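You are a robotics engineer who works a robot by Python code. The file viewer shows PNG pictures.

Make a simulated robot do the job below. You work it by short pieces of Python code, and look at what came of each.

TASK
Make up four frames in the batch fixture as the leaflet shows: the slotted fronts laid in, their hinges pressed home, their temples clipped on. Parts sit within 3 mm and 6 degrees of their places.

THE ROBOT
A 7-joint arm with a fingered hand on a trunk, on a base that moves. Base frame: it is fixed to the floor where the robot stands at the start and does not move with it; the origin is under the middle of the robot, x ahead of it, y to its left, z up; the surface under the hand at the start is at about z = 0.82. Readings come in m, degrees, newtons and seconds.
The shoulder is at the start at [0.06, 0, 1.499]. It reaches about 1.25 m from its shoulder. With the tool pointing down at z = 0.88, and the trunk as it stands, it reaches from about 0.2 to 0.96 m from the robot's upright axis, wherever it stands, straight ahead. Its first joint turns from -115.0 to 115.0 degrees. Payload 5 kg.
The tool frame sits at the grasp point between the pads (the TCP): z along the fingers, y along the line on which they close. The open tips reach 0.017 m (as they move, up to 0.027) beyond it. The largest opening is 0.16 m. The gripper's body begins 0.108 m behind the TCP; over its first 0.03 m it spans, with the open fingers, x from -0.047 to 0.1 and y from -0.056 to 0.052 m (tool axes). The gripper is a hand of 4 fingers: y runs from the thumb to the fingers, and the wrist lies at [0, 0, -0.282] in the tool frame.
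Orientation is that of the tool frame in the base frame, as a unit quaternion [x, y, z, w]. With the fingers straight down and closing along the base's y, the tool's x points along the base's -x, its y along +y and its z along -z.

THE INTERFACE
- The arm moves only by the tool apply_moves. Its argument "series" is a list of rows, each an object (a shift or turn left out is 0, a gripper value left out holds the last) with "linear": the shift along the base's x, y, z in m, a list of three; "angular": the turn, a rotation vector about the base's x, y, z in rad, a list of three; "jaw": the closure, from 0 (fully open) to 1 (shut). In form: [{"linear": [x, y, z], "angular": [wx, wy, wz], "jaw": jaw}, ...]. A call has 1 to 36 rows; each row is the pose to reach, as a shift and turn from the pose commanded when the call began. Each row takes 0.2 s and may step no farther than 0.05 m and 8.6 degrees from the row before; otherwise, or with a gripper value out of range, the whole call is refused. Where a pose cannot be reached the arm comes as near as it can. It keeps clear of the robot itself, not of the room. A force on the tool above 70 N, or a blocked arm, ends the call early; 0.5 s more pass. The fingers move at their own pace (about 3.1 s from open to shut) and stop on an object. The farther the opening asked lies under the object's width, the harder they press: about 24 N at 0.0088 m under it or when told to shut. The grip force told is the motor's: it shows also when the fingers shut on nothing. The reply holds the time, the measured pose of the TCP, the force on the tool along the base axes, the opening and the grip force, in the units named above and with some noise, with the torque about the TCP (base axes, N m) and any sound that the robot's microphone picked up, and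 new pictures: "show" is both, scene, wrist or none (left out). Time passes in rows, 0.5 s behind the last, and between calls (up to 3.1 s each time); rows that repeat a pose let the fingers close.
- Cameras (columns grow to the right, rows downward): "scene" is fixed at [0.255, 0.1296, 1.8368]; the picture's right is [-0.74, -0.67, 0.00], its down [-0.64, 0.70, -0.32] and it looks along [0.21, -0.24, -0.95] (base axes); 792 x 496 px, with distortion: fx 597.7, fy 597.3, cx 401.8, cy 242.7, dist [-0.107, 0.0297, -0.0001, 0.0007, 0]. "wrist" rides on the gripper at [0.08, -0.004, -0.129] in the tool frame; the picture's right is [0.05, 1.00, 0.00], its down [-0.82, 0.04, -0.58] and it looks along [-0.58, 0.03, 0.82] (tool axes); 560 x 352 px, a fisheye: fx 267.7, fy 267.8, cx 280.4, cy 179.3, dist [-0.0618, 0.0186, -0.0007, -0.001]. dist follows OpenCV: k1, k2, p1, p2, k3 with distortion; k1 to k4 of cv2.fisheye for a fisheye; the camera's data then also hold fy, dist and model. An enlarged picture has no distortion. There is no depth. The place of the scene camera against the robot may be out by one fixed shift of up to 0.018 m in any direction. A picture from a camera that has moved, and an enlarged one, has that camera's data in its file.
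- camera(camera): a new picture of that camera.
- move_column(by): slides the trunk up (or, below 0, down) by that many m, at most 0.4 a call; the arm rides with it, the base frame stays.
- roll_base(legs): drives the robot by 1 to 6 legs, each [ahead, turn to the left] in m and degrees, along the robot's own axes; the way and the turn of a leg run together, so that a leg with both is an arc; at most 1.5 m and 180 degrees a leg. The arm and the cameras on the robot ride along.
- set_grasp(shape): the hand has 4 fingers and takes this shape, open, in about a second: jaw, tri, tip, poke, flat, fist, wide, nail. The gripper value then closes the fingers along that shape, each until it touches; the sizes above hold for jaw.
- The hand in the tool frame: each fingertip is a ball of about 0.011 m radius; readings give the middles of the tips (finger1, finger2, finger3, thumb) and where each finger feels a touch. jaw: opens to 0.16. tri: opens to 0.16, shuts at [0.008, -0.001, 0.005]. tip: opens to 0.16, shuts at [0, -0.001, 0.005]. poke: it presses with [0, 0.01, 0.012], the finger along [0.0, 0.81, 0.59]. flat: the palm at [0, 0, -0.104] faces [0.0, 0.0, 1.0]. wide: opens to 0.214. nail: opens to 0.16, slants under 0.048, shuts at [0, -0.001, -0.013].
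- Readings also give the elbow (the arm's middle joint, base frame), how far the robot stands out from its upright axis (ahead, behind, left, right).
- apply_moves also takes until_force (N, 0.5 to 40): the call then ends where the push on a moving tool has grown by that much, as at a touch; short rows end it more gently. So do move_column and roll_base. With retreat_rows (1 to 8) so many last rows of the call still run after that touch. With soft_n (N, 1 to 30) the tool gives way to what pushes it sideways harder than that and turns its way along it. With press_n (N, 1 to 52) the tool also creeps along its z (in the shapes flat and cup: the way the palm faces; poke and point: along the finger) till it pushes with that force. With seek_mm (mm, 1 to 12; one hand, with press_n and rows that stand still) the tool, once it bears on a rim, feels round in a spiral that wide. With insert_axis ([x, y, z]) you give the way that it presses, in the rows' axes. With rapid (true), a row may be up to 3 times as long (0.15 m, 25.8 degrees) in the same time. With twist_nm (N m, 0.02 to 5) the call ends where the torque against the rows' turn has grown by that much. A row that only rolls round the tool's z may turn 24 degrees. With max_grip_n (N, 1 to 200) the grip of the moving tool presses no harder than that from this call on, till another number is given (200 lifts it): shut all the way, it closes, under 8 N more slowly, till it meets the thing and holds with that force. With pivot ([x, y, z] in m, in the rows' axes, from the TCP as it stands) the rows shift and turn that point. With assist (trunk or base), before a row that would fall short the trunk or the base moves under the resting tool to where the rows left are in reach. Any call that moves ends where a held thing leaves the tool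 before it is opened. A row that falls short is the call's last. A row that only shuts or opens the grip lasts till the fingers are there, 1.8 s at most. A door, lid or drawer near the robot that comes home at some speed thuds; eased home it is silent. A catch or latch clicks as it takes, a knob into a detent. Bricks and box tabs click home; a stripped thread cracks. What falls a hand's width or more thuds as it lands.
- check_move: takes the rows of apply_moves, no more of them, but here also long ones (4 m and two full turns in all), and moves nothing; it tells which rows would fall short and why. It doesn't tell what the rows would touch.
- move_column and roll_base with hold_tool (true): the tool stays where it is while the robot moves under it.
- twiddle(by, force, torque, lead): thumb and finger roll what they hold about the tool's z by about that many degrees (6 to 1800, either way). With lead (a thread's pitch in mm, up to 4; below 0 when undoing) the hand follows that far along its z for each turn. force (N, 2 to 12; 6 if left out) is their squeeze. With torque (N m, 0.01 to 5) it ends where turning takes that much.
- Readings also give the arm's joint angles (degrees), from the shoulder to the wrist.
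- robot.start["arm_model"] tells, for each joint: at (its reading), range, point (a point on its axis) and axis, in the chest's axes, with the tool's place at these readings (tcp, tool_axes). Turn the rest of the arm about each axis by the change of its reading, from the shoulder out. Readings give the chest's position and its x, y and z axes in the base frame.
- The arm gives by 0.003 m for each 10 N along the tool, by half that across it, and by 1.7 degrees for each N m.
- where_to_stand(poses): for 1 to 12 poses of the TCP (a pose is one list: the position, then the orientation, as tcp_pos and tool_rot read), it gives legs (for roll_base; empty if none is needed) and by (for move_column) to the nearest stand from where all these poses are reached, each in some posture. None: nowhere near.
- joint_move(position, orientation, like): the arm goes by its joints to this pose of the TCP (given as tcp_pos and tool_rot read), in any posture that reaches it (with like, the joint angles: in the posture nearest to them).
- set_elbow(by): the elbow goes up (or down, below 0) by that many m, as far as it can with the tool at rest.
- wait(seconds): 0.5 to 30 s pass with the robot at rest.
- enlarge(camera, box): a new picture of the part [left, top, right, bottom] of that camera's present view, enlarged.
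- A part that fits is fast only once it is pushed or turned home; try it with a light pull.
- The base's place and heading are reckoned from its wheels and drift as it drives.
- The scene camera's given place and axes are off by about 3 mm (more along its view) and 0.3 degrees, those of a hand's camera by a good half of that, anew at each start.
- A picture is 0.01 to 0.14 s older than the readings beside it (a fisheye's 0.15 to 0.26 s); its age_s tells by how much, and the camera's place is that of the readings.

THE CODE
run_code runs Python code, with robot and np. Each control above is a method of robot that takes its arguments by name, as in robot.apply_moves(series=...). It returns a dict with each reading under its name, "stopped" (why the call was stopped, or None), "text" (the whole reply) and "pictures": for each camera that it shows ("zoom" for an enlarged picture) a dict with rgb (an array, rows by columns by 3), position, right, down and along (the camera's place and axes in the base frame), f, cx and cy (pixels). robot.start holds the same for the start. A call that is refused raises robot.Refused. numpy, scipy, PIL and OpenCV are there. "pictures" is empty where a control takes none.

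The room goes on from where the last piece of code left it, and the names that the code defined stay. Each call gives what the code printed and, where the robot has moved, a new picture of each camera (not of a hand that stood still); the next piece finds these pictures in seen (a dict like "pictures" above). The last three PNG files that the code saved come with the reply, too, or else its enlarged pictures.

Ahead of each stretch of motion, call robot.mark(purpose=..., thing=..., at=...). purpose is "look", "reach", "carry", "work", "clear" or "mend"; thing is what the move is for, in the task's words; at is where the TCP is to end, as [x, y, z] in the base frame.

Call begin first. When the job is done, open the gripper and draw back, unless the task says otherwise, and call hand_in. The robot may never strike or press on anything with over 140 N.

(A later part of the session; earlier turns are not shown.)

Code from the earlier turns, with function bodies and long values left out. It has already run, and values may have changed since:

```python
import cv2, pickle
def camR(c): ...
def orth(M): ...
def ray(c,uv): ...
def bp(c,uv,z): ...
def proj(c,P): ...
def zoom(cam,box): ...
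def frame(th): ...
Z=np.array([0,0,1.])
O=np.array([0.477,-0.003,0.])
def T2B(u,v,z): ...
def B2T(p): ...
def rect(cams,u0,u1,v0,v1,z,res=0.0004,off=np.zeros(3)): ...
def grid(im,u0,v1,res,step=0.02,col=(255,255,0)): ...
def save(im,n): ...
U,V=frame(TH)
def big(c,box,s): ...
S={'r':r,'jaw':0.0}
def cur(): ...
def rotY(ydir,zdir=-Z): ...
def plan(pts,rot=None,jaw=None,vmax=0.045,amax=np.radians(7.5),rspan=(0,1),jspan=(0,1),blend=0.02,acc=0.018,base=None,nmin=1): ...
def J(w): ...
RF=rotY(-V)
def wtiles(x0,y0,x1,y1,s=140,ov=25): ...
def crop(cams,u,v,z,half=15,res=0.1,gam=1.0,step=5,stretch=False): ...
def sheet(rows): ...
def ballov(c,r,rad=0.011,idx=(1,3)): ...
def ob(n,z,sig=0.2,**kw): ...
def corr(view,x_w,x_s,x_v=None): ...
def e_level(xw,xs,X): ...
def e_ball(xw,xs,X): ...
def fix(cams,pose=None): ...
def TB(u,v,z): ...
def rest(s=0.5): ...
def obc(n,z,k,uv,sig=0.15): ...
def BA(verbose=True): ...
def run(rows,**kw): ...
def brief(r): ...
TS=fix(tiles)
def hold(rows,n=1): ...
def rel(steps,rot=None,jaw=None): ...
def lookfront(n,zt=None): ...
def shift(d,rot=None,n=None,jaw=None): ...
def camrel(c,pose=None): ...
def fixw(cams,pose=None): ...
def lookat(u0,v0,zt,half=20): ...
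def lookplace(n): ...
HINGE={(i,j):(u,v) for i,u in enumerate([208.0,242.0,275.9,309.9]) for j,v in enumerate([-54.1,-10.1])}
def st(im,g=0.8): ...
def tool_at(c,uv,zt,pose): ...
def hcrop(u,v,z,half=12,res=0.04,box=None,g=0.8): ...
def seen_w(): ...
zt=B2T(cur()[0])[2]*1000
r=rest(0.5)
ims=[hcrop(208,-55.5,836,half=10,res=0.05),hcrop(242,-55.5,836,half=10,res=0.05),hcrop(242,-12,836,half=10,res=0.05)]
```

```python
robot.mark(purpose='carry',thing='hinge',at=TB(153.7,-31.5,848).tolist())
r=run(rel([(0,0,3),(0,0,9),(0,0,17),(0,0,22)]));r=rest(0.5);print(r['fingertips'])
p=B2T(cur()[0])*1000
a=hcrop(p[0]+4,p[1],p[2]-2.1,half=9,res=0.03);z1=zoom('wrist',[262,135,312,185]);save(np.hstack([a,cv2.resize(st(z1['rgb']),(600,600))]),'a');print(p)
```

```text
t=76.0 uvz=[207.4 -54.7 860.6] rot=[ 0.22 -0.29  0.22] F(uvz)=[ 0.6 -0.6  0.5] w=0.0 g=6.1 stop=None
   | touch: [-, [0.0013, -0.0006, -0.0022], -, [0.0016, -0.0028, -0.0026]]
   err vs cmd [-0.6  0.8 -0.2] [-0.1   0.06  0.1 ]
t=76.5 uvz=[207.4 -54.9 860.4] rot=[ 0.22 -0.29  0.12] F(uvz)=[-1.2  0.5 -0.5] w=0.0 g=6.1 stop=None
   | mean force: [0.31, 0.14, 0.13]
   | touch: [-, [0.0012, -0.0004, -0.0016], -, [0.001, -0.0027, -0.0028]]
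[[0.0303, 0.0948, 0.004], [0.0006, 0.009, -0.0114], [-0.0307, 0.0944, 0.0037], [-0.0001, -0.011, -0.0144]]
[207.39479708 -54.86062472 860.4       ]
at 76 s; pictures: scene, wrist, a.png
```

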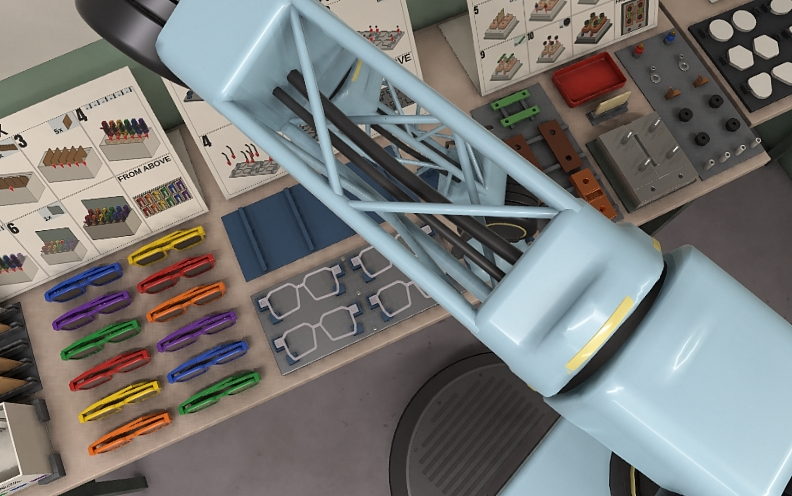

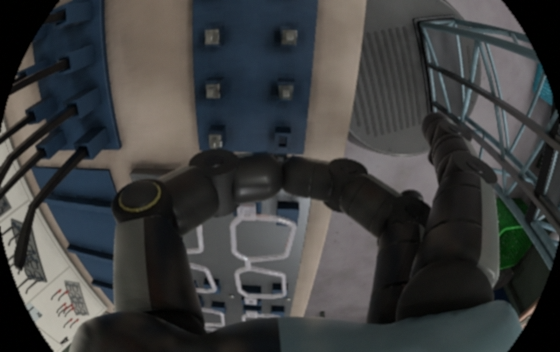

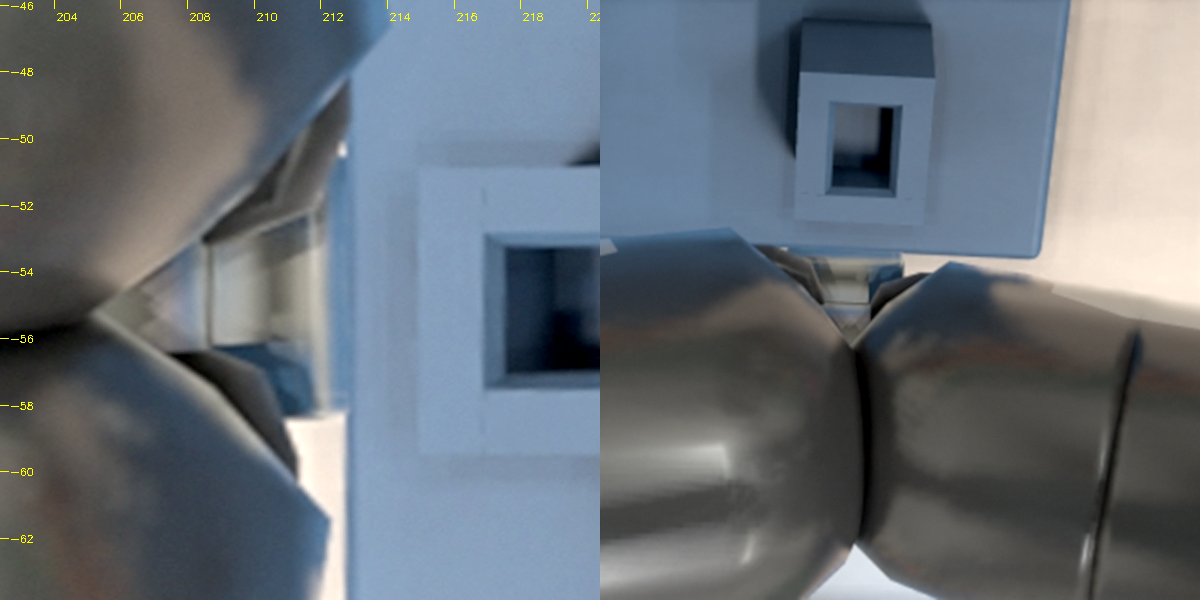

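```python
SLOT={(i,j):(u,v) for i,u in enumerate([-155.1,-19.7,18.3,153.7]) for j,v in enumerate([-31.6,44.1])}
r=run(plan([TB(153.4,-32,864),TB(153.4,-32,856.5)],RF,blend=0.008,acc=0.01));r=rest(0.5);print(r['fingertips'])
p=B2T(cur()[0])*1000
a=hcrop(p[0]+6,p[1],p[2]-2.1,half=10,res=0.04);b=hcrop(p[0]+3,p[1],845,half=10,res=0.04);save(np.hstack([a,b]),'a');print(p)
ims=[hcrop(u,v,845,half=12,res=0.06) for u,v in [(153.7,44),(18.3,-31.6),(18.3,44)]];save(np.hstack(ims),'b')
```

```text
t=77.8 uvz=[154.3 -31.5 855.9] rot=[0.06 0.1  0.12] F(uvz)=[-0.7 -0.1 -0.2] w=0.0 g=5.4 stop=None
   | touch: [-, [0.0006, 0.0004, -0.0022], -, [0.0007, -0.003, -0.0024]]
   err vs cmd [ 0.3  1.2 -1. ] [-0.03  0.16  0.12]
t=78.3 uvz=[154.6 -31.5 855.9] rot=[0.06 0.1  0.12] F(uvz)=[-0.  -0.2  0.6] w=0.0 g=6.3 stop=None
   | mean force: [0.18, -0.26, -0.46]
   | touch: [-, [0.0014, -0.0002, -0.002], -, [0.0012, -0.0027, -0.0017]]
[[0.0303, 0.0948, 0.004], [0.0006, 0.009, -0.0114], [-0.0307, 0.0944, 0.0037], [-0.0001, -0.011, -0.0144]]
[154.60783498 -31.51931729 855.9       ]
at 78 s; pictures: scene, wrist, a.png, b.png
```

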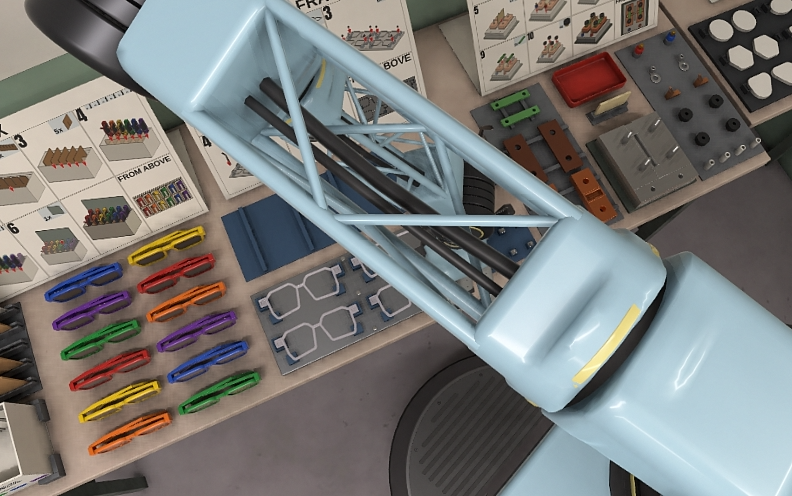

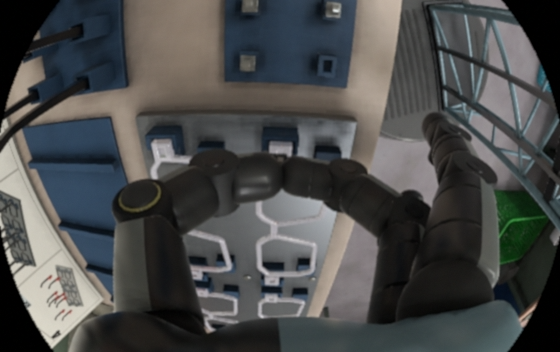

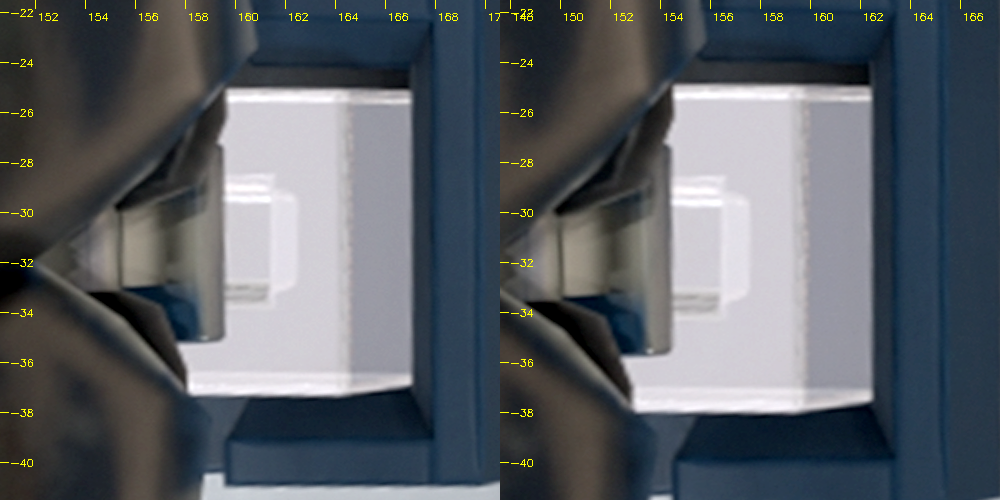

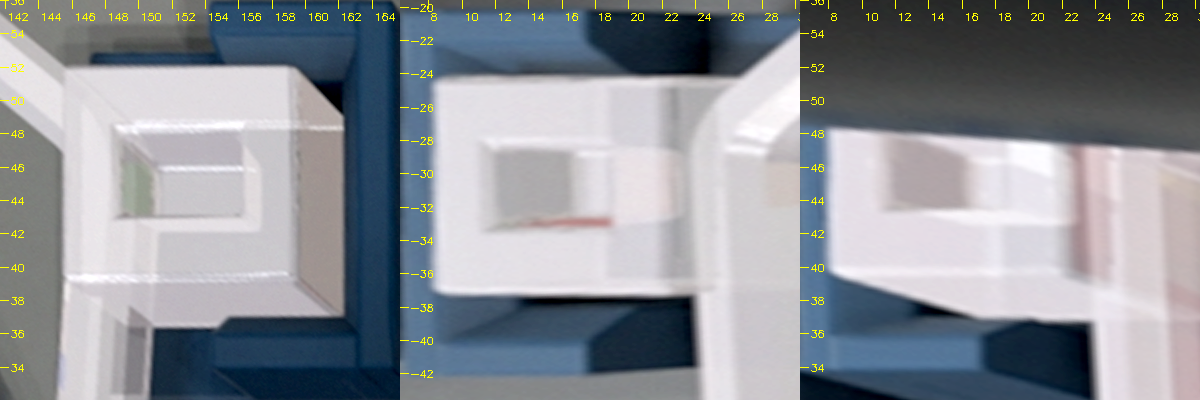

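```python
r=run(rel([(-0.9,-0.2,-1.0)]));r=rest(0.5)
def look2(zs=846):
    p=B2T(cur()[0])*1000
    a=hcrop(p[0]+6,p[1],p[2]-2.1,half=10,res=0.04);b=hcrop(p[0]+4,p[1],zs,half=10,res=0.04);save(np.hstack([a,b]),'a');print(p)
look2()
```

```text
t=78.6 uvz=[154.6 -31.5 855.9] rot=[0.06 0.1  0.12] F(uvz)=[ 0.2  0.3 -0.4] w=0.0 g=6.0 stop=None
   | touch: [-, [0.001, -0.0001, -0.0026], -, [0.0019, -0.0034, -0.0024]]
   err vs cmd [1.5 1.4 0. ] [-0.03  0.16  0.12]
t=79.1 uvz=[154.6 -31.5 855.9] rot=[0.06 0.1  0.12] F(uvz)=[0.1 0.  0.1] w=0.0 g=5.7 stop=None
   | mean force: [-0.34, -0.09, 0.15]
   | touch: [-, [0.0008, 0.0004, -0.0036], -, [0.0003, -0.0027, -0.0024]]
[154.60783498 -31.51931729 855.9       ]
at 79 s; pictures: scene, wrist, a.png
```

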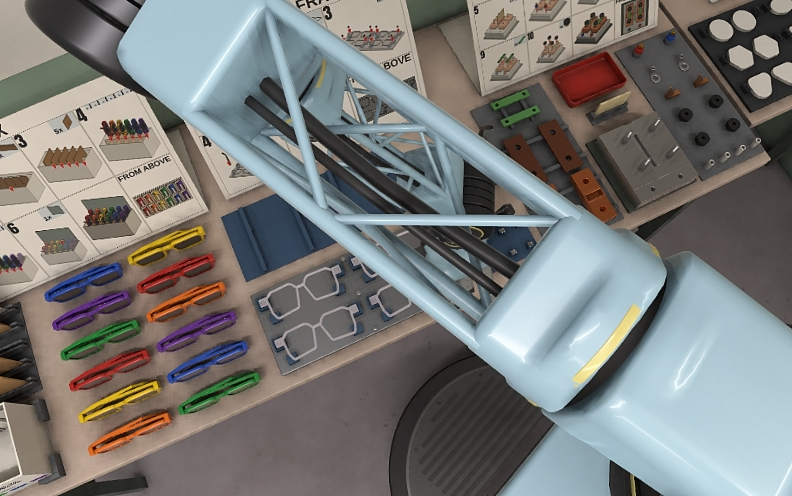

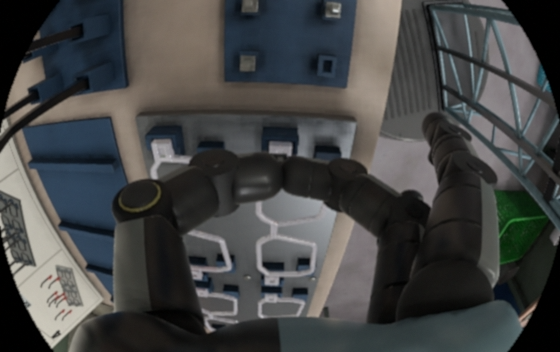

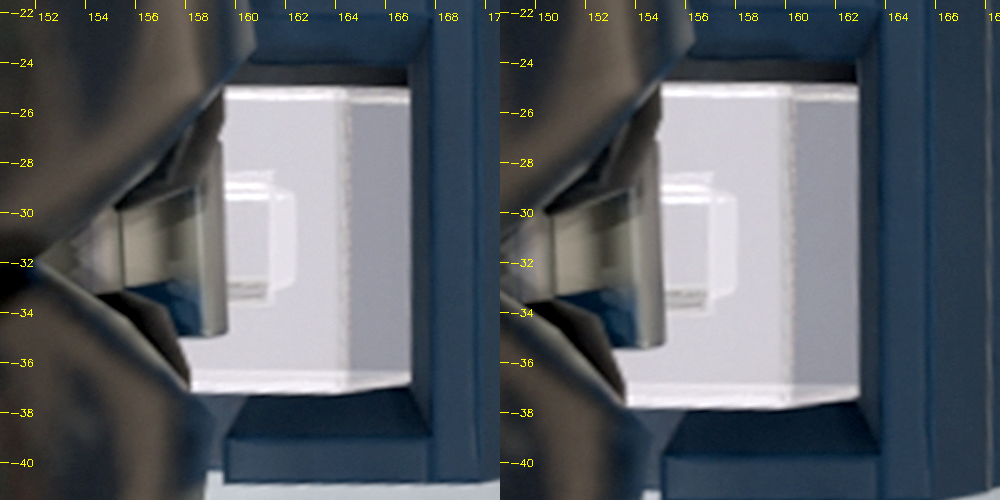

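```python
r=run(rel([(0,0,-1.0),(0,0,-2.0),(0,0,-3.0)]),until_force=2.0);r=rest(0.5);print(r['fingertips'])
look2()
```

```text
t=80.0 uvz=[152.  -32.9 852.1] rot=[0.03 0.25 0.12] F(uvz)=[-0.2  0.4 -0.4] w=0.0 g=6.1 stop=None
   | touch: [-, [0.0016, 0.0, -0.0031], -, [0.0007, -0.0032, -0.0015]]
   err vs cmd [-1.1  0.  -0.8] [-0.06  0.32  0.12]
t=80.5 uvz=[152.1 -32.9 852.3] rot=[0.06 0.1  0.12] F(uvz)=[-0.2 -0.4 -0.2] w=0.0 g=6.1 stop=None
   | mean force: [-0.27, -0.1, -0.25]
   | touch: [-, [0.0011, 0.0004, -0.0027], -, [0.0011, -0.0032, -0.0024]]
[[0.0303, 0.0948, 0.004], [0.0002, 0.0075, -0.0101], [-0.0307, 0.0944, 0.0037], [-0.0001, -0.011, -0.0144]]
[152.1369552  -32.87015153 852.3       ]
at 81 s; pictures: scene, wrist, a.png
```

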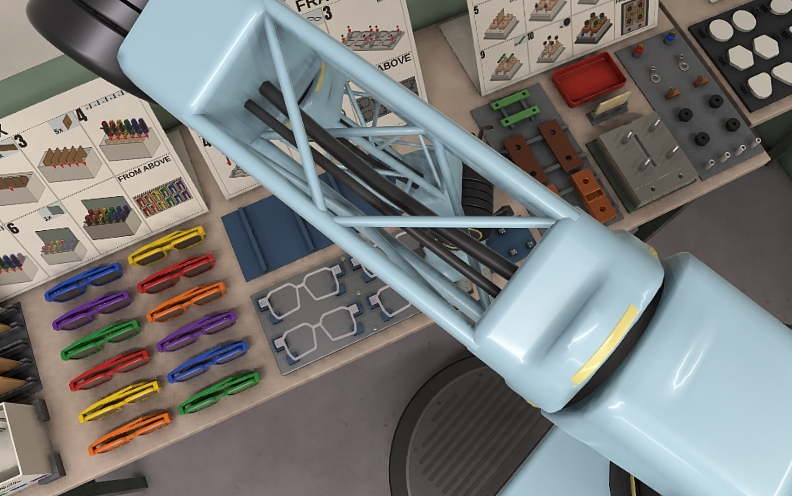

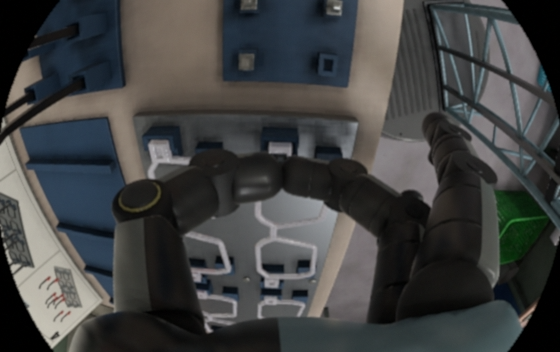

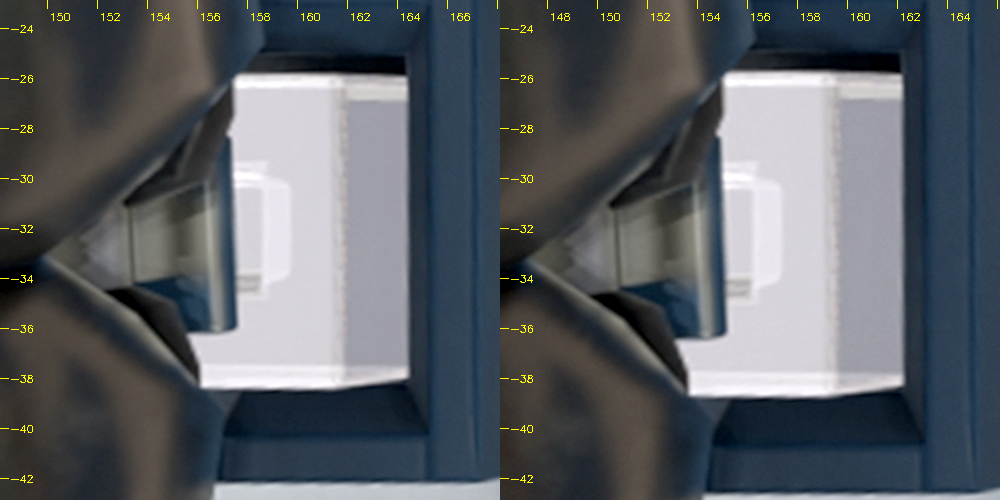

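```python
r=run(rel([(0,0,-1.0),(0,0,-2.0),(0,0,-3.0),(0,0,-4.0)]),until_force=3.0);r=rest(0.5);print(r['fingertips'])
look2()
```

```text
t=82.0 uvz=[153.5 -32.3 848.7] rot=[0.06 0.1  0.12] F(uvz)=[ 0.6 -0.4 -0.5] w=0.0 g=5.7 stop=stopped in row 4: the force on the tool changed by as much as was asked; the commanded pose now lies on the row's line, as far along as the tool got
   | touch: [-, [0.0011, 0.0, -0.0018], -, [0.0005, -0.003, -0.0017]]
   | heard: snap
   | stopped in row 4: the force on the tool changed by as much as was asked; the commanded pose now lies on the row's line, as far along as the tool got
t=82.6 uvz=[153.6 -32.4 848.7] rot=[0.06 0.1  0.12] F(uvz)=[ 0.3 -0.5  0.2] w=0.0 g=6.3 stop=None
   | mean force: [0.19, -0.13, 0.15]
   | touch: [-, [0.0015, 0.0002, -0.0019], -, [0.0005, -0.0033, -0.0018]]
[[0.0303, 0.0948, 0.004], [0.0002, 0.0075, -0.0101], [-0.0307, 0.0944, 0.0037], [-0.0001, -0.011, -0.0144]]
[153.560622   -32.38727177 848.7       ]
at 83 s; pictures: scene, wrist, a.png
```

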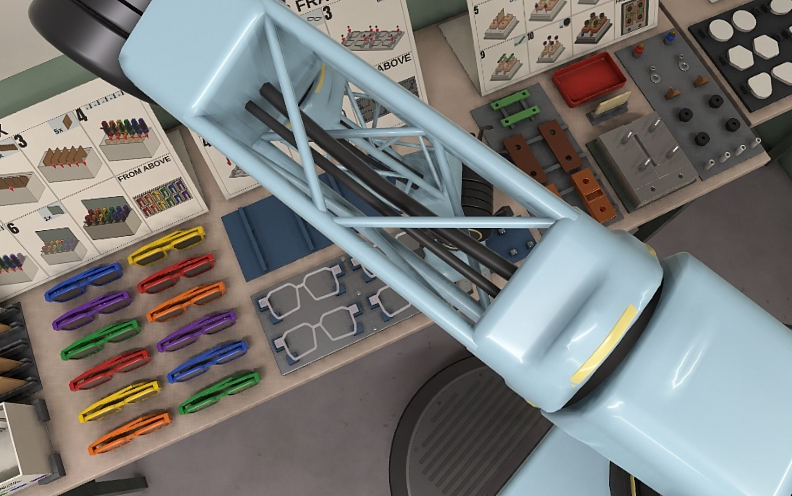

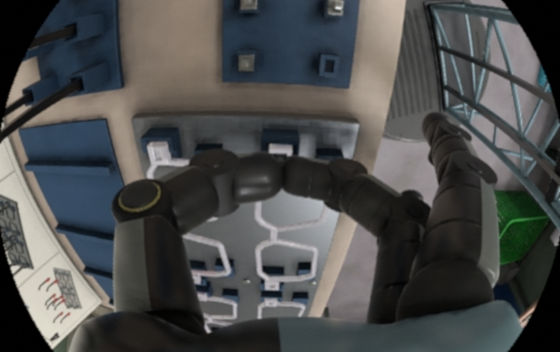

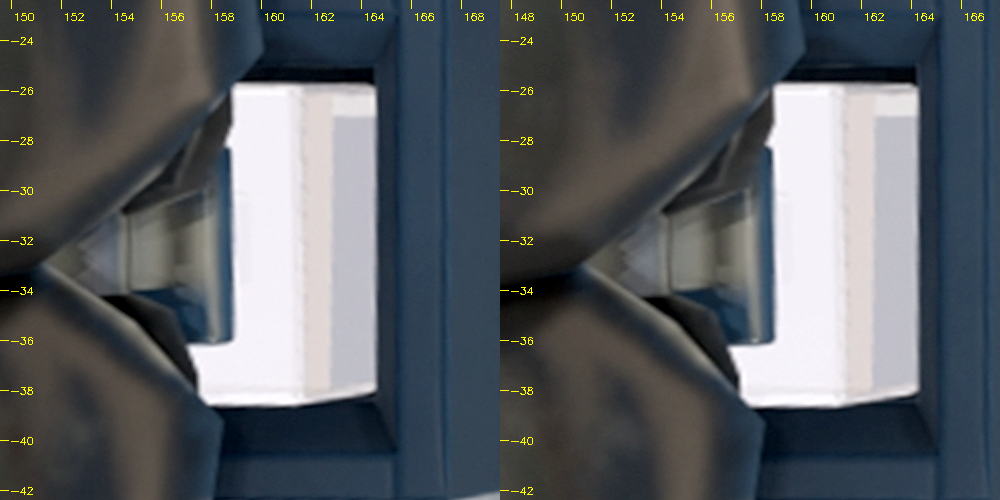

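```python
robot.mark(purpose='work',thing='hinge',at=TB(153.6,-32.4,850.7).tolist())
r=run(rel([(0,0,1.2),(0,0,2.4)]),until_force=2.0);r=rest(0.5);print(r['fingertips'])
look2()
```

```text
t=83.2 uvz=[152.9 -31.7 852.9] rot=[0.06 0.1  0.12] F(uvz)=[ 0.3 -0.4  0.2] w=0.0 g=5.7 stop=None
   | touch: [-, [0.0011, -0.0001, -0.0027], -, [0.001, -0.003, -0.0019]]
   err vs cmd [-0.6  0.6  1.8] [0. 0. 0.]
t=83.7 uvz=[152.9 -31.7 852.8] rot=[0.06 0.1  0.12] F(uvz)=[-0.4 -0.3  0.4] w=0.0 g=5.9 stop=None
   | mean force: [0.11, -0.03, -0.43]
   | touch: [-, [0.0015, 0.0, -0.0031], -, [0.0006, -0.0034, -0.0018]]
[[0.0303, 0.0948, 0.004], [0.0002, 0.0075, -0.0101], [-0.0307, 0.0944, 0.0037], [-0.0001, -0.011, -0.0144]]
[152.93841786 -31.67112792 852.8       ]
at 84 s; pictures: scene, wrist, a.png
```

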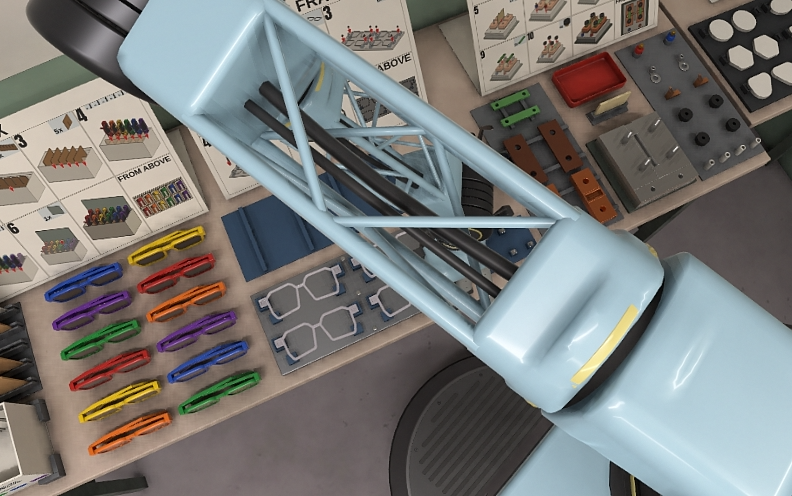

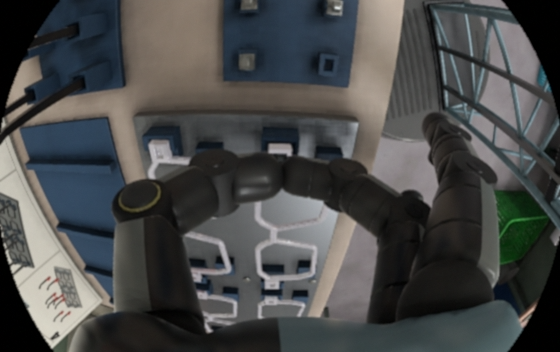

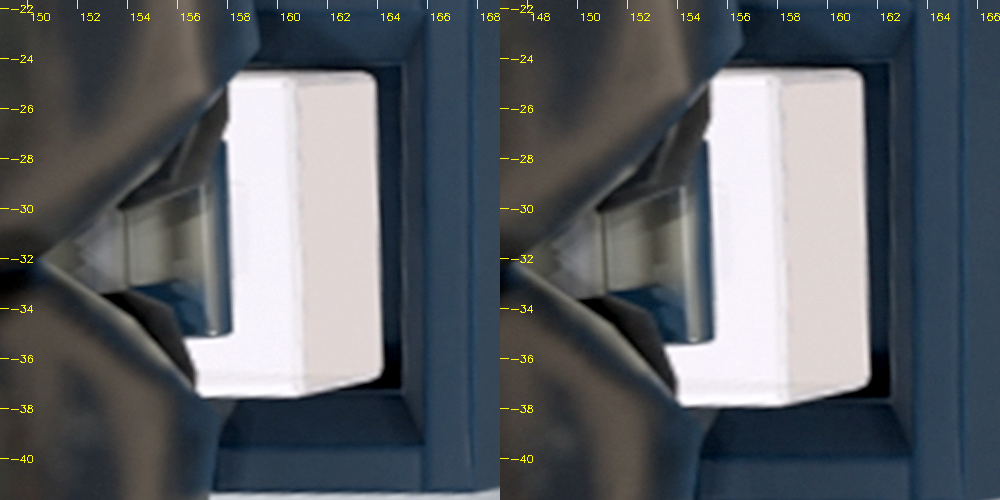

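```python
ims=[hcrop(u,v,846,half=16,res=0.06) for u,v in [(18.3,-31.6),(-19.7,-31.6)]];save(np.hstack(ims),'b')
```

```text
at 84 s; pictures: b.png
```

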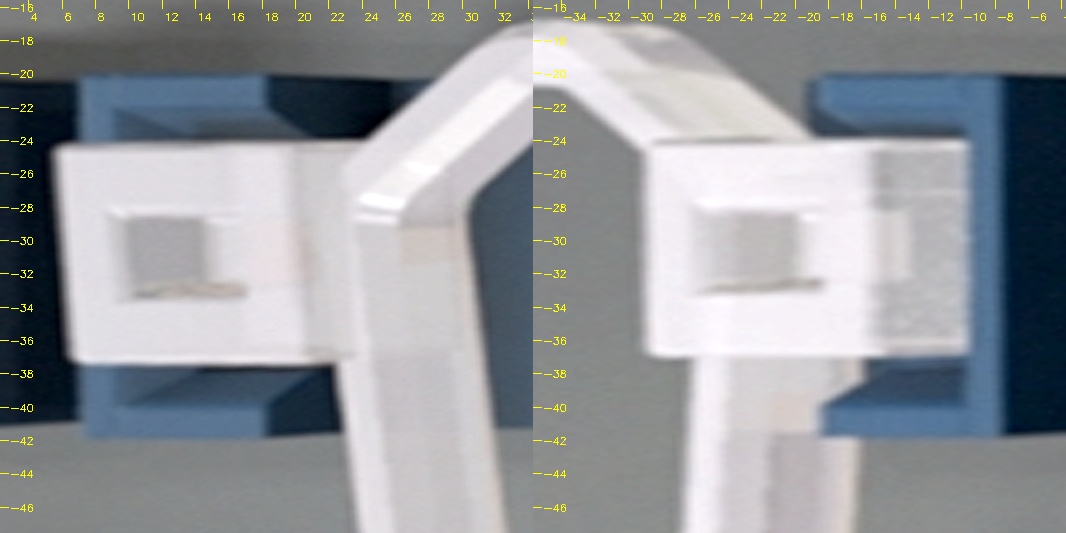

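```python
from scipy.ndimage import gaussian_filter1d as gf
class Eye:
    def __init__(s): s.pose=cur();s.full=seen_w();s.cache={};s.cam=B2T(s.full['position'])*1000;s.tcp=B2T(s.pose[0])*1000
    def near(s,u,v,z,size=90):
        q=proj(s.full,TB(u,v,z))[0]
        if not(3<q[0]<557 and 3<q[1]<349): return None
        x=int(np.clip(round(q[0]/20)*20-size/2,0,560-size));y=int(np.clip(round(q[1]/20)*20-size/2,0,352-size))
        if (x,y,size) not in s.cache: s.cache[(x,y,size)]=fixw([zoom('wrist',[x,y,x+size,y+size])],s.pose)
        return s.cache[(x,y,size)]
    def crop(s,u,v,z,half=10,res=0.05,size=90,g=0.8,step=2): return crop(s.near(u,v,z,size),u,v,z,half=half,res=res,stretch=True,gam=g,step=step)
def strip(cams,ax,pos,spans,z,search,res=0.05):
    t=np.arange(-search,search+1e-6,res)+pos;a=np.concatenate([np.linspace(l,h,max(4,int((h-l)/0.15))) for l,h in spans])
    tt,aa=np.meshgrid(t,a);uu,vv=(tt,aa) if ax=='u' else (aa,tt)
    P=O+uu.reshape(-1,1)/1000*U+vv.reshape(-1,1)/1000*V+Z*z/1000
    best=None
    for c in cams:
        p=proj(c,P).astype(np.float32);h,w=c['rgb'].shape[:2];m=min(p[:,0].min(),w-1-p[:,0].max(),p[:,1].min(),h-1-p[:,1].max())
        if best is None or m>best[0]: best=(m,c,p)
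    m,c,p=best
    if m<0: return t,None
    return t,cv2.remap(np.ascontiguousarray(c['rgb']),p[:,0].reshape(tt.shape),p[:,1].reshape(tt.shape),cv2.INTER_LINEAR).astype(float)
def edge(src,ax,pos,spans,z,pol,search=2.5,metric='r'):
    mid=np.mean(spans)
    cams=src.near(*((pos,mid) if ax=='u' else (mid,pos)),z) if isinstance(src,Eye) else src
    if cams is None: return None
    t,im=strip(cams,ax,pos,spans,z,search)
    if im is None: return None
    m=im[...,0] if metric=='r' else 100*np.log((im[...,0]+4)/(im[...,2]+4))
    g=gf(np.median(m,0),2.5,order=1)*pol/0.05;i=int(np.argmax(g[3:-3]))+3
    d=(g[i-1]-g[i+1])/(2*(g[i-1]-2*g[i]+g[i+1])-1e-9)
    return t[i]+np.clip(d,-1,1)*0.05,g[i]
HT={'far':edge(TS,'v',5,[(240,260)],823,1,metric='c')[0]}
HT['near']=HT['far']-75.0
print(HT,edge(TS,'v',-70,[(240,260)],820,-1,metric='c'))
def see_hinge(key,show=True):
    E=Eye();u0,v0=HINGE[key];zp=835.
    # height from the tray's long edges
    a=[];b=[]
    for du in (25,40,55,-0.1):
        uu=u0+du
        if uu>320 or du<0: uu=min(u0+10,318) if du<0 else None
        if uu is None: continue
        f=edge(E,'v',HT['far']-1,[(uu-3,uu+3)],823.5,1,4.5,'c');n=edge(E,'v',HT['near']-1,[(uu-3,uu+3)],823.5,-1,4.5,'c')
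        if f and n and min(f[1],n[1])>60: a.append(f[0]-n[0]);b.append(f[0])
    H=E.cam[2]-823.5;w=np.median(a);dz=H*(1-75.0/w);zp=835.0+dz
    vg=E.cam[1]+(np.median(b)-E.cam[1])*(H-dz)/H-HT['far']+v0+0.2
    t=edge(E,'v',vg+4,[(u0-2,u0+2)],zp,-1,1.3);bt=edge(E,'v',vg-4,[(u0-2,u0+2)],zp,1,1.3);v=(t[0]+bt[0])/2
    sp=[(v-3.5,v-2.4),(v+2.4,v+3.5)]
    l=edge(E,'u',u0-4.5,sp,zp,1,3.2);rr=edge(E,'u',l[0]+9.05,sp,zp,-1,0.9);u=(l[0]+rr[0])/2
    print('tray w',np.round(a,2),'zp %.2f'%zp,'size %.2f x %.2f'%(rr[0]-l[0],t[0]-bt[0]),'hinge-tcp',np.round([u-E.tcp[0],v-E.tcp[1],zp-E.tcp[2]],2),'strength',np.round([t[1],bt[1],l[1],rr[1]]))
    if show:
        im=E.crop(u,v,zp,half=10,res=0.05);cv2.rectangle(im,(int(200-4.55/0.05),int(200-4.05/0.05)),(int(200+4.55/0.05),int(200+4.05/0.05)),(255,0,0),1);save(im,'h')
    ok=abs(rr[0]-l[0]-9.05)<0.5 and abs(t[0]-bt[0]-8.05)<0.5
    return np.array([u,v,zp])-E.tcp,ok
robot.mark(purpose='clear',thing='hinge',at=TB(153.6,-32.4,866).tolist())
r=run(rel([(0,0,-1.2),(0,0,-2.4)]),until_force=3)
r=run([{'jaw':J(0.009)}])
robot.mark(purpose='reach',thing='hinge',at=TB(241.5,-55.3,838).tolist())
p=B2T(cur()[0])*1000
r=run(plan([TB(p[0],p[1],868),TB(241.3,-55.3,866),TB(241.3,-55.3,847)],RF,blend=0.012,acc=0.01));rest(0.5)
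d,ok=see_hinge((1,0));print(ok)
E=Eye();save(np.hstack([E.crop(153.3,-31.6,846,half=14,res=0.07),E.crop(18.3,-31.6,846,half=14,res=0.07)]),'b')
```

```text
{'far': np.float64(5.211393129380308), 'near': np.float64(-69.78860687061969)} (np.float64(-70.34321640410262), np.float64(74.83072310524953))
t=84.6 uvz=[152.9 -33.4 849.9] rot=[0.06 0.1  0.12] F(uvz)=[ 0.6 -0.1  0.7] w=0.0 g=6.0 stop=None
   | touch: [-, [0.0005, 0.0003, -0.003], -, [0.0013, -0.0027, -0.0019]]
   err vs cmd [-0.6 -1.1  1.2] [0. 0. 0.]
t=86.1 uvz=[152.7 -33.4 849.9] rot=[0.06 0.1  0.12] F(uvz)=[-0.2 -0.6 -0.3] w=8.1 g=0.0 stop=None
   | mean force: [-0.24, -0.24, 0.12]
   err vs cmd [-0.8 -1.1  1.2] [0. 0. 0.]
t=88.0 uvz=[241.4 -54.5 848.2] rot=[-0.16 -0.03  0.12] F(uvz)=[-0.2  0.5  0.2] w=8.2 g=0.0 stop=None
   err vs cmd [-0.8 -0.3  2.4] [-0.16 -0.03  0.12]
t=88.5 uvz=[241.1 -54.8 847.9] rot=[-0.16 -0.03  0.12] F(uvz)=[0.5 0.2 0.5] w=8.2 g=0.0 stop=None
   | mean force: [-0.31, -0.22, -0.43]
tray w [76.19 76.12 76.19 75.97] zp 837.32 size 8.77 x 7.93 hinge-tcp [  1.62  -0.94 -10.58] strength [279. 347. 268. 170.]
True
at 88 s; pictures: scene, wrist, h.png, b.png
```

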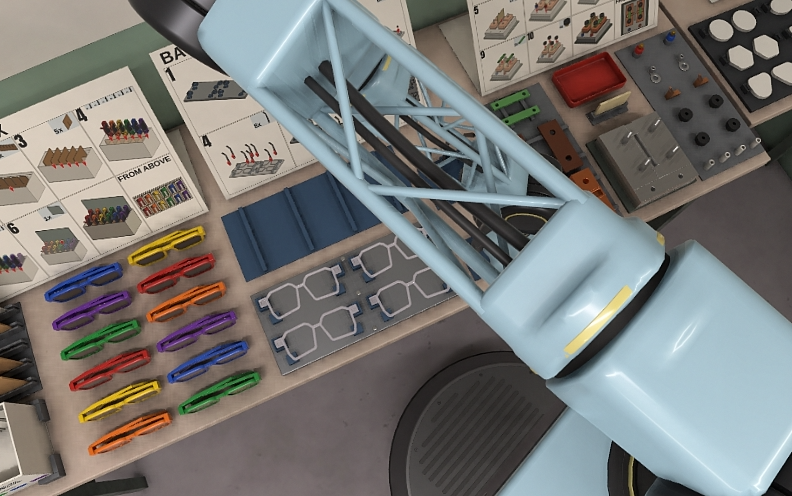

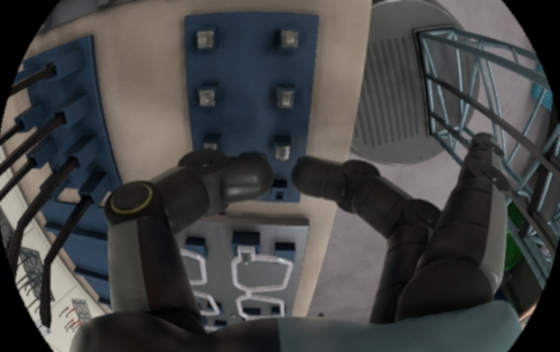

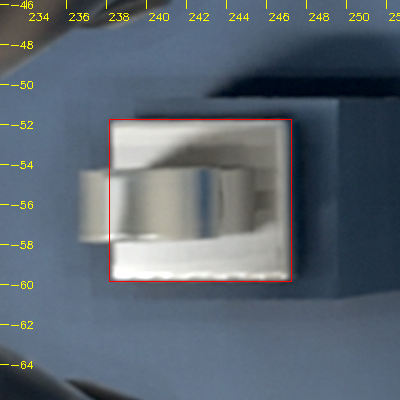

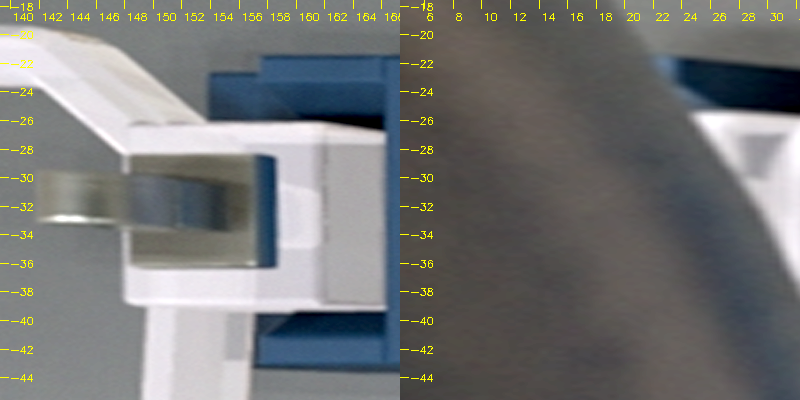

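```python
E=Eye()
for uu in (276.6,310.5):
    res=[]
    for v0 in (-55.7,-11.7):
        t=edge(E,'v',v0+4,[(uu-4,uu-3.4),(uu+3.4,uu+4)],837.3,-1,1.2);b=edge(E,'v',v0-4,[(uu-4,uu-3.4),(uu+3.4,uu+4)],837.3,1,1.2);res.append((t[0],b[0]))
    res=np.array(res);print(res.round(2),np.diff(res,axis=0).round(2))
print([ (round(edge(TS,'v',v0+4,[(272,279)],834.3,-1,1.5)[0],2)) for v0 in (-54.3,-10.3)], [round(edge(TS,'u',u0-4.5,[(-57,-51)],834.3,1,1.5)[0],2) for u0 in (208,242,276,310)])
print([round(edge(E,'u',u0-4.5,[(-59.3,-58.2),(-53.3,-52.2)],837.3,1,1.5)[0],2) for u0 in (242.7,276.6,310.5)])
```

```text
[[-51.76 -59.75]
 [ -8.23 -16.09]] [[43.52 43.65]]
[[-51.75 -59.67]
 [ -8.11 -16.08]] [[43.65 43.6 ]]
[np.float64(-50.32), np.float64(-6.4)] [np.float64(203.22), np.float64(237.23), np.float64(271.25), np.float64(305.18)]
[np.float64(238.27), np.float64(271.89), np.float64(305.53)]
at 88 s; pictures: 447_zoom.png, 448_zoom.png, 449_zoom.png
```

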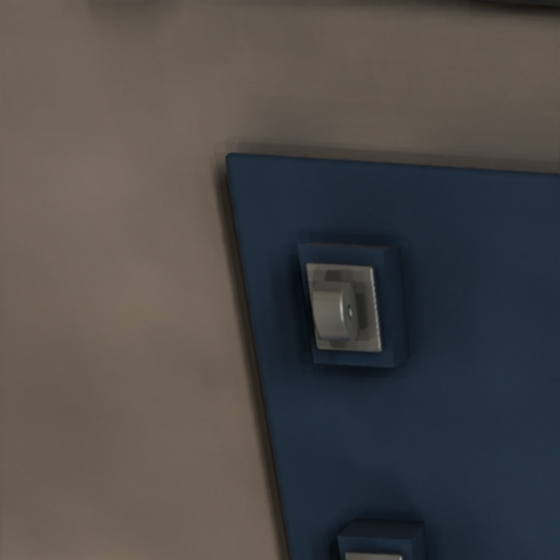

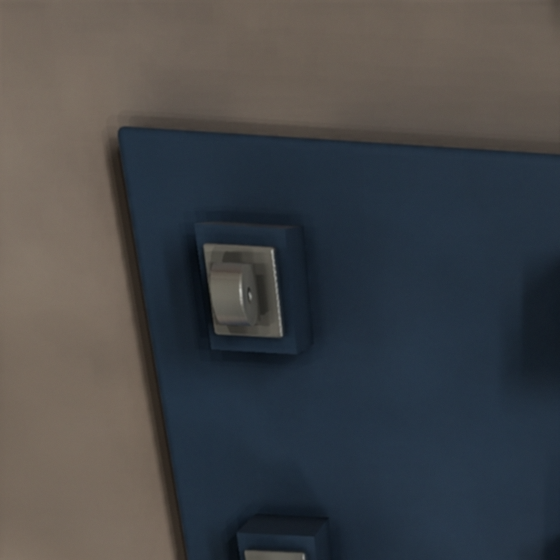

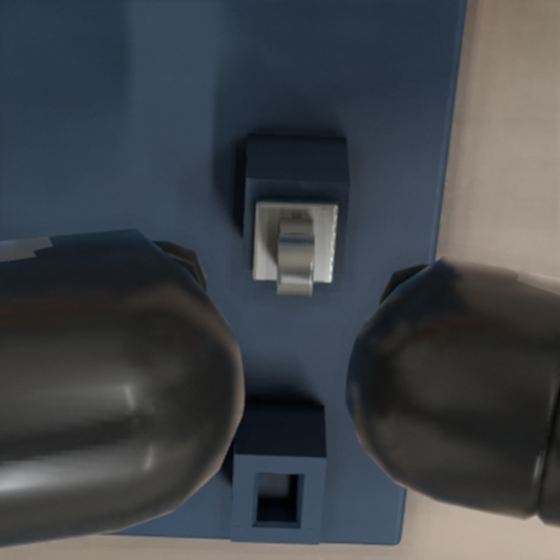

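```python
HT['w']=75.65
def tray_z(E,u0):
    a=[];b=[]
    for uu in sorted({min(u0+x,319) for x in (10,25,40,55)}):
        f=edge(E,'v',HT['far']-1,[(uu-3,uu+3)],823.5,1,4.5,'c');n=edge(E,'v',HT['near']-1.5,[(uu-3,uu+3)],823.5,-1,4.5,'c')
        if f and n and min(f[1],n[1])>60: a.append(f[0]-n[0]);b.append(f[0])
    H=E.cam[2]-823.5;dz=H*(1-HT['w']/np.median(a))
    return dz,E.cam[1]+(np.median(b)-E.cam[1])*(H-dz)/H-HT['far'],a
def see_hinge(key,show=False):
    E=Eye();u0,v0=HINGE[key];dz,dv,a=tray_z(E,u0);zp=835.0+dz;vg=v0+dv
    t=edge(E,'v',vg+4,[(u0-2,u0+2)],zp,-1,1.3);bt=edge(E,'v',vg-4,[(u0-2,u0+2)],zp,1,1.3);v=(t[0]+bt[0])/2
    sp=[(v-3.5,v-2.4),(v+2.4,v+3.5)]
    l=edge(E,'u',u0-4.5,sp,zp,1,3.2);rr=edge(E,'u',l[0]+8.9,sp,zp,-1,0.9);u=(l[0]+rr[0])/2
    d=np.array([u,v,zp])-E.tcp
    print('tray w',np.round(a,2),'zp %.2f'%zp,'size %.2f x %.2f'%(rr[0]-l[0],t[0]-bt[0]),'hinge-tcp',d.round(2))
    ok=abs(rr[0]-l[0]-8.9)<0.5 and abs(t[0]-bt[0]-8.0)<0.4 and np.abs(d[:2]).max()<5 and np.ptp(a)<0.6
    if show or not ok:
        im=E.crop(u,v,zp,half=10,res=0.05);cv2.rectangle(im,(109,119),(291,281),(255,0,0),1);save(im,'h')
    return d,ok
def touches(r):
    t=[l for l in r['text'].split('\n') if l.startswith('touch')]
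    return eval(t[0][6:].replace('-,','None,').replace(', -]',', None]')) if t else [None]*4
def to_cam(E,p): return orth(camR(E.full))@(TB(*p)-E.full['position'])
def from_cam(E,q): return B2T(E.full['position']+orth(camR(E.full)).T@q)*1000
def grab_hinge(key,d):
    r=run(shift((d[0]-0.25,d[1]-0.3,d[2]+2.2),n=3))
    r=run([{'jaw':1.0}]*2,max_grip_n=6)
    E=Eye();dz,dv,a=tray_z(E,HINGE[key][0]);zp=835+dz
    S['hq']=to_cam(E,(E.tcp[0],E.tcp[1],zp));print('plate top below tcp %.2f'%(zp-E.tcp[2]))
    t=touches(r);return t[1] is not None and t[3] is not None and t[1][2]>-0.0045
FB={'far':70.4,'w':149.6}
def base_z(E,u0):
    a=[]
    for uu in sorted({min(u0+x,166) for x in (10,22,34,46)}):
        if abs(uu+1)<7: continue
        f=edge(E,'v',70,[(uu-3,uu+3)],829,1,4.5,'c');n=edge(E,'v',-79.8,[(uu-3,uu+3)],829,-1,4.5,'c')
        if f and n: a.append((f[0]-n[0],f[0],f[1],n[1]))
    return np.array(a)
def see_slot(key,zs=None):
    E=Eye();a=base_z(E,SLOT[key][0]);H=E.cam[2]-829;dz=H*(1-FB['w']/np.median(a[:,0]));zs=zs or 845+dz
    zp=from_cam(E,S['hq'])[2];p=E.tcp
    print('base',a.round(1).tolist(),'zs %.2f plate top %.2f'%(zs,zp),'tcp',p.round(2))
    save(np.hstack([E.crop(p[0]+5,p[1],zp-1.4,half=9,res=0.04),E.crop(p[0]+4,p[1],zs,half=9,res=0.04)]),'a')
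    return E,zs,zp
def carry_hinge(slot,rot=RF,zc=866,zh=855.5):
    u,v=SLOT[slot];robot.mark(purpose='carry',thing='hinge',at=TB(u,v,848.5).tolist())
    p=B2T(cur()[0])*1000
    r=run(plan([TB(p[0],p[1],zc),TB(u-0.4,v-0.6,zc+2),TB(u-0.4,v-0.6,zh)],rot,blend=[0.014,0.008],acc=0.009));return rest(0.5)
if grab_hinge((1,0),np.array([0.87,-0.94,-11.9])):
    carry_hinge((2,0));E,zs,zp=see_slot((2,0))
    save(np.hstack([E.crop(u,v,zs,half=13,res=0.07) for u,v in [(18.3,44),(79,-33),(-19.7,-31.6)]]),'b')
```

```text
t=89.3 uvz=[241.5 -55.4 837.1] rot=[-0.16 -0.03  0.12] F(uvz)=[ 0.6 -0.2  1. ] w=8.2 g=0.0 stop=None
   err vs cmd [-1.2  0.   1. ] [-0.16 -0.03  0.12]
t=90.5 uvz=[241.6 -55.6 837.3] rot=[-0.16 -0.03  0.12] F(uvz)=[ 0.  -0.3  0. ] w=0.0 g=6.6 stop=None
   | mean force: [-0.14, 0.0, 0.31]
   | touch: [-, [0.0015, -0.0006, -0.0036], -, [0.0013, -0.0029, -0.0037]]
   err vs cmd [-1.2 -0.2  1.2] [-0.16 -0.03  0.12]
plate top below tcp -2.18
t=93.0 uvz=[ 17.4 -33.1 856.6] rot=[ 0.03  0.25 -0.04] F(uvz)=[0.6 0.9 0.8] w=0.0 g=5.9 stop=None
   | touch: [-, [0.0005, -0.0003, -0.0033], -, [0.0011, -0.0036, -0.0018]]
   err vs cmd [-1.7 -1.   2.3] [-0.13  0.22  0.08]
t=93.5 uvz=[ 17.6 -32.8 856.2] rot=[ 0.03  0.25 -0.04] F(uvz)=[0.2 0.5 0.5] w=0.0 g=5.9 stop=None
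   | mean force: [-0.2, 0.12, 0.02]
   | touch: [-, [0.0015, -0.0001, -0.003], -, [0.0008, -0.0027, -0.002]]
base [[151.5, 70.0, 26.0, 23.6], [151.4, 70.1, 29.9, 22.0], [151.3, 70.1, 33.5, 26.3], [151.5, 70.2, 38.0, 26.6]] zs 846.89 plate top 854.01 tcp [ 17.61 -32.75 856.2 ]
at 94 s; pictures: scene, wrist, a.png, b.png
```

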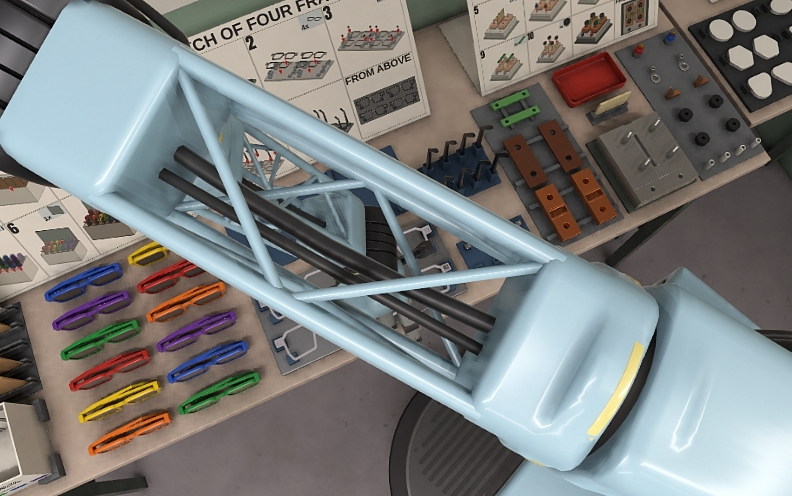

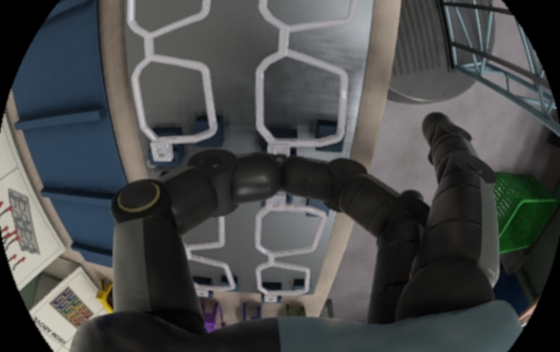

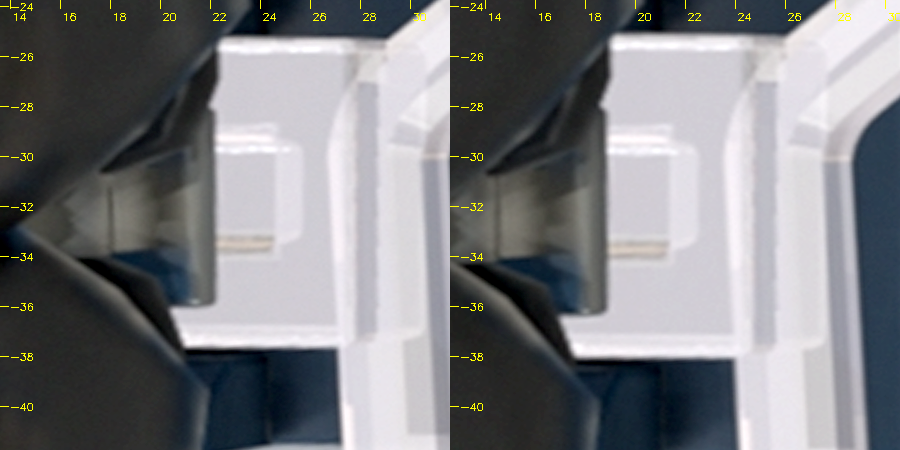

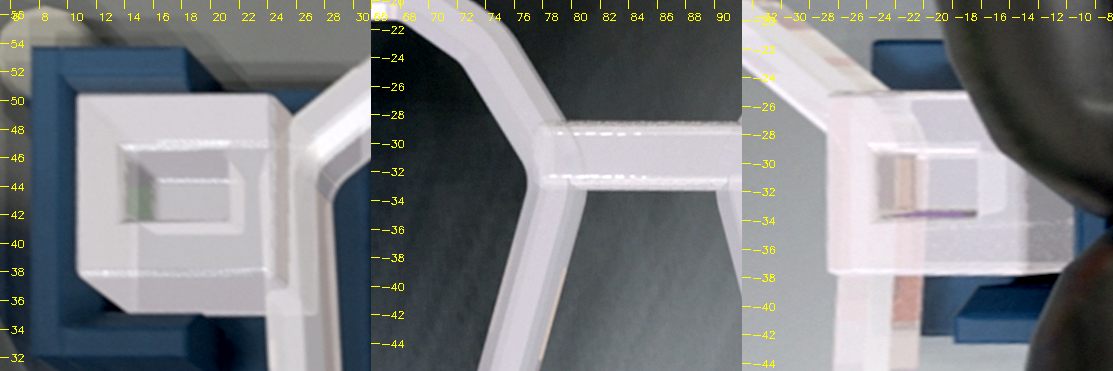

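```python
FB['w']=150.05
def heard(r): return [l for l in r['text'].split('\n') if l.startswith('heard')]
def insert(d,depth,f=3.5):
    steps=[(d[0],d[1],-1.0),(d[0],d[1],-2.5)]+[(d[0],d[1],-z) for z in np.linspace(4,depth+1.3,4)]
    robot.mark(purpose='work',thing='hinge',at=(cur()[0]+(U*d[0]+V*d[1]-Z*depth)/1000).tolist())
    return run(rel(steps),until_force=f)
r=insert((-0.35,0.5),6.2)
if not heard(r): rest(0.5)
E,zs,zp=see_slot((2,0))
```

```text
t=95.3 uvz=[ 18.  -32.8 850.3] rot=[ 0.03  0.25 -0.04] F(uvz)=[-1.1 -1.5  0.7] w=0.0 g=5.6 stop=stopped in row 6: the force on the tool changed by as much as was asked; the commanded pose now lies on the row's line, as far along as the tool got
   | touch: [-, [-0.0002, -0.0003, -0.0021], -, [0.0009, -0.003, -0.0024]]
   | heard: snap
   | stopped in row 6: the force on the tool changed by as much as was asked; the commanded pose now lies on the row's line, as far along as the tool got
base [[144.6, 68.5, 28.2, 78.0], [151.1, 68.6, 27.3, 22.9], [151.1, 68.7, 31.3, 27.4], [151.2, 68.8, 38.4, 27.4]] zs 846.05 plate top 848.06 tcp [ 17.96 -32.82 850.3 ]
at 95 s; pictures: scene, wrist, a.png
```

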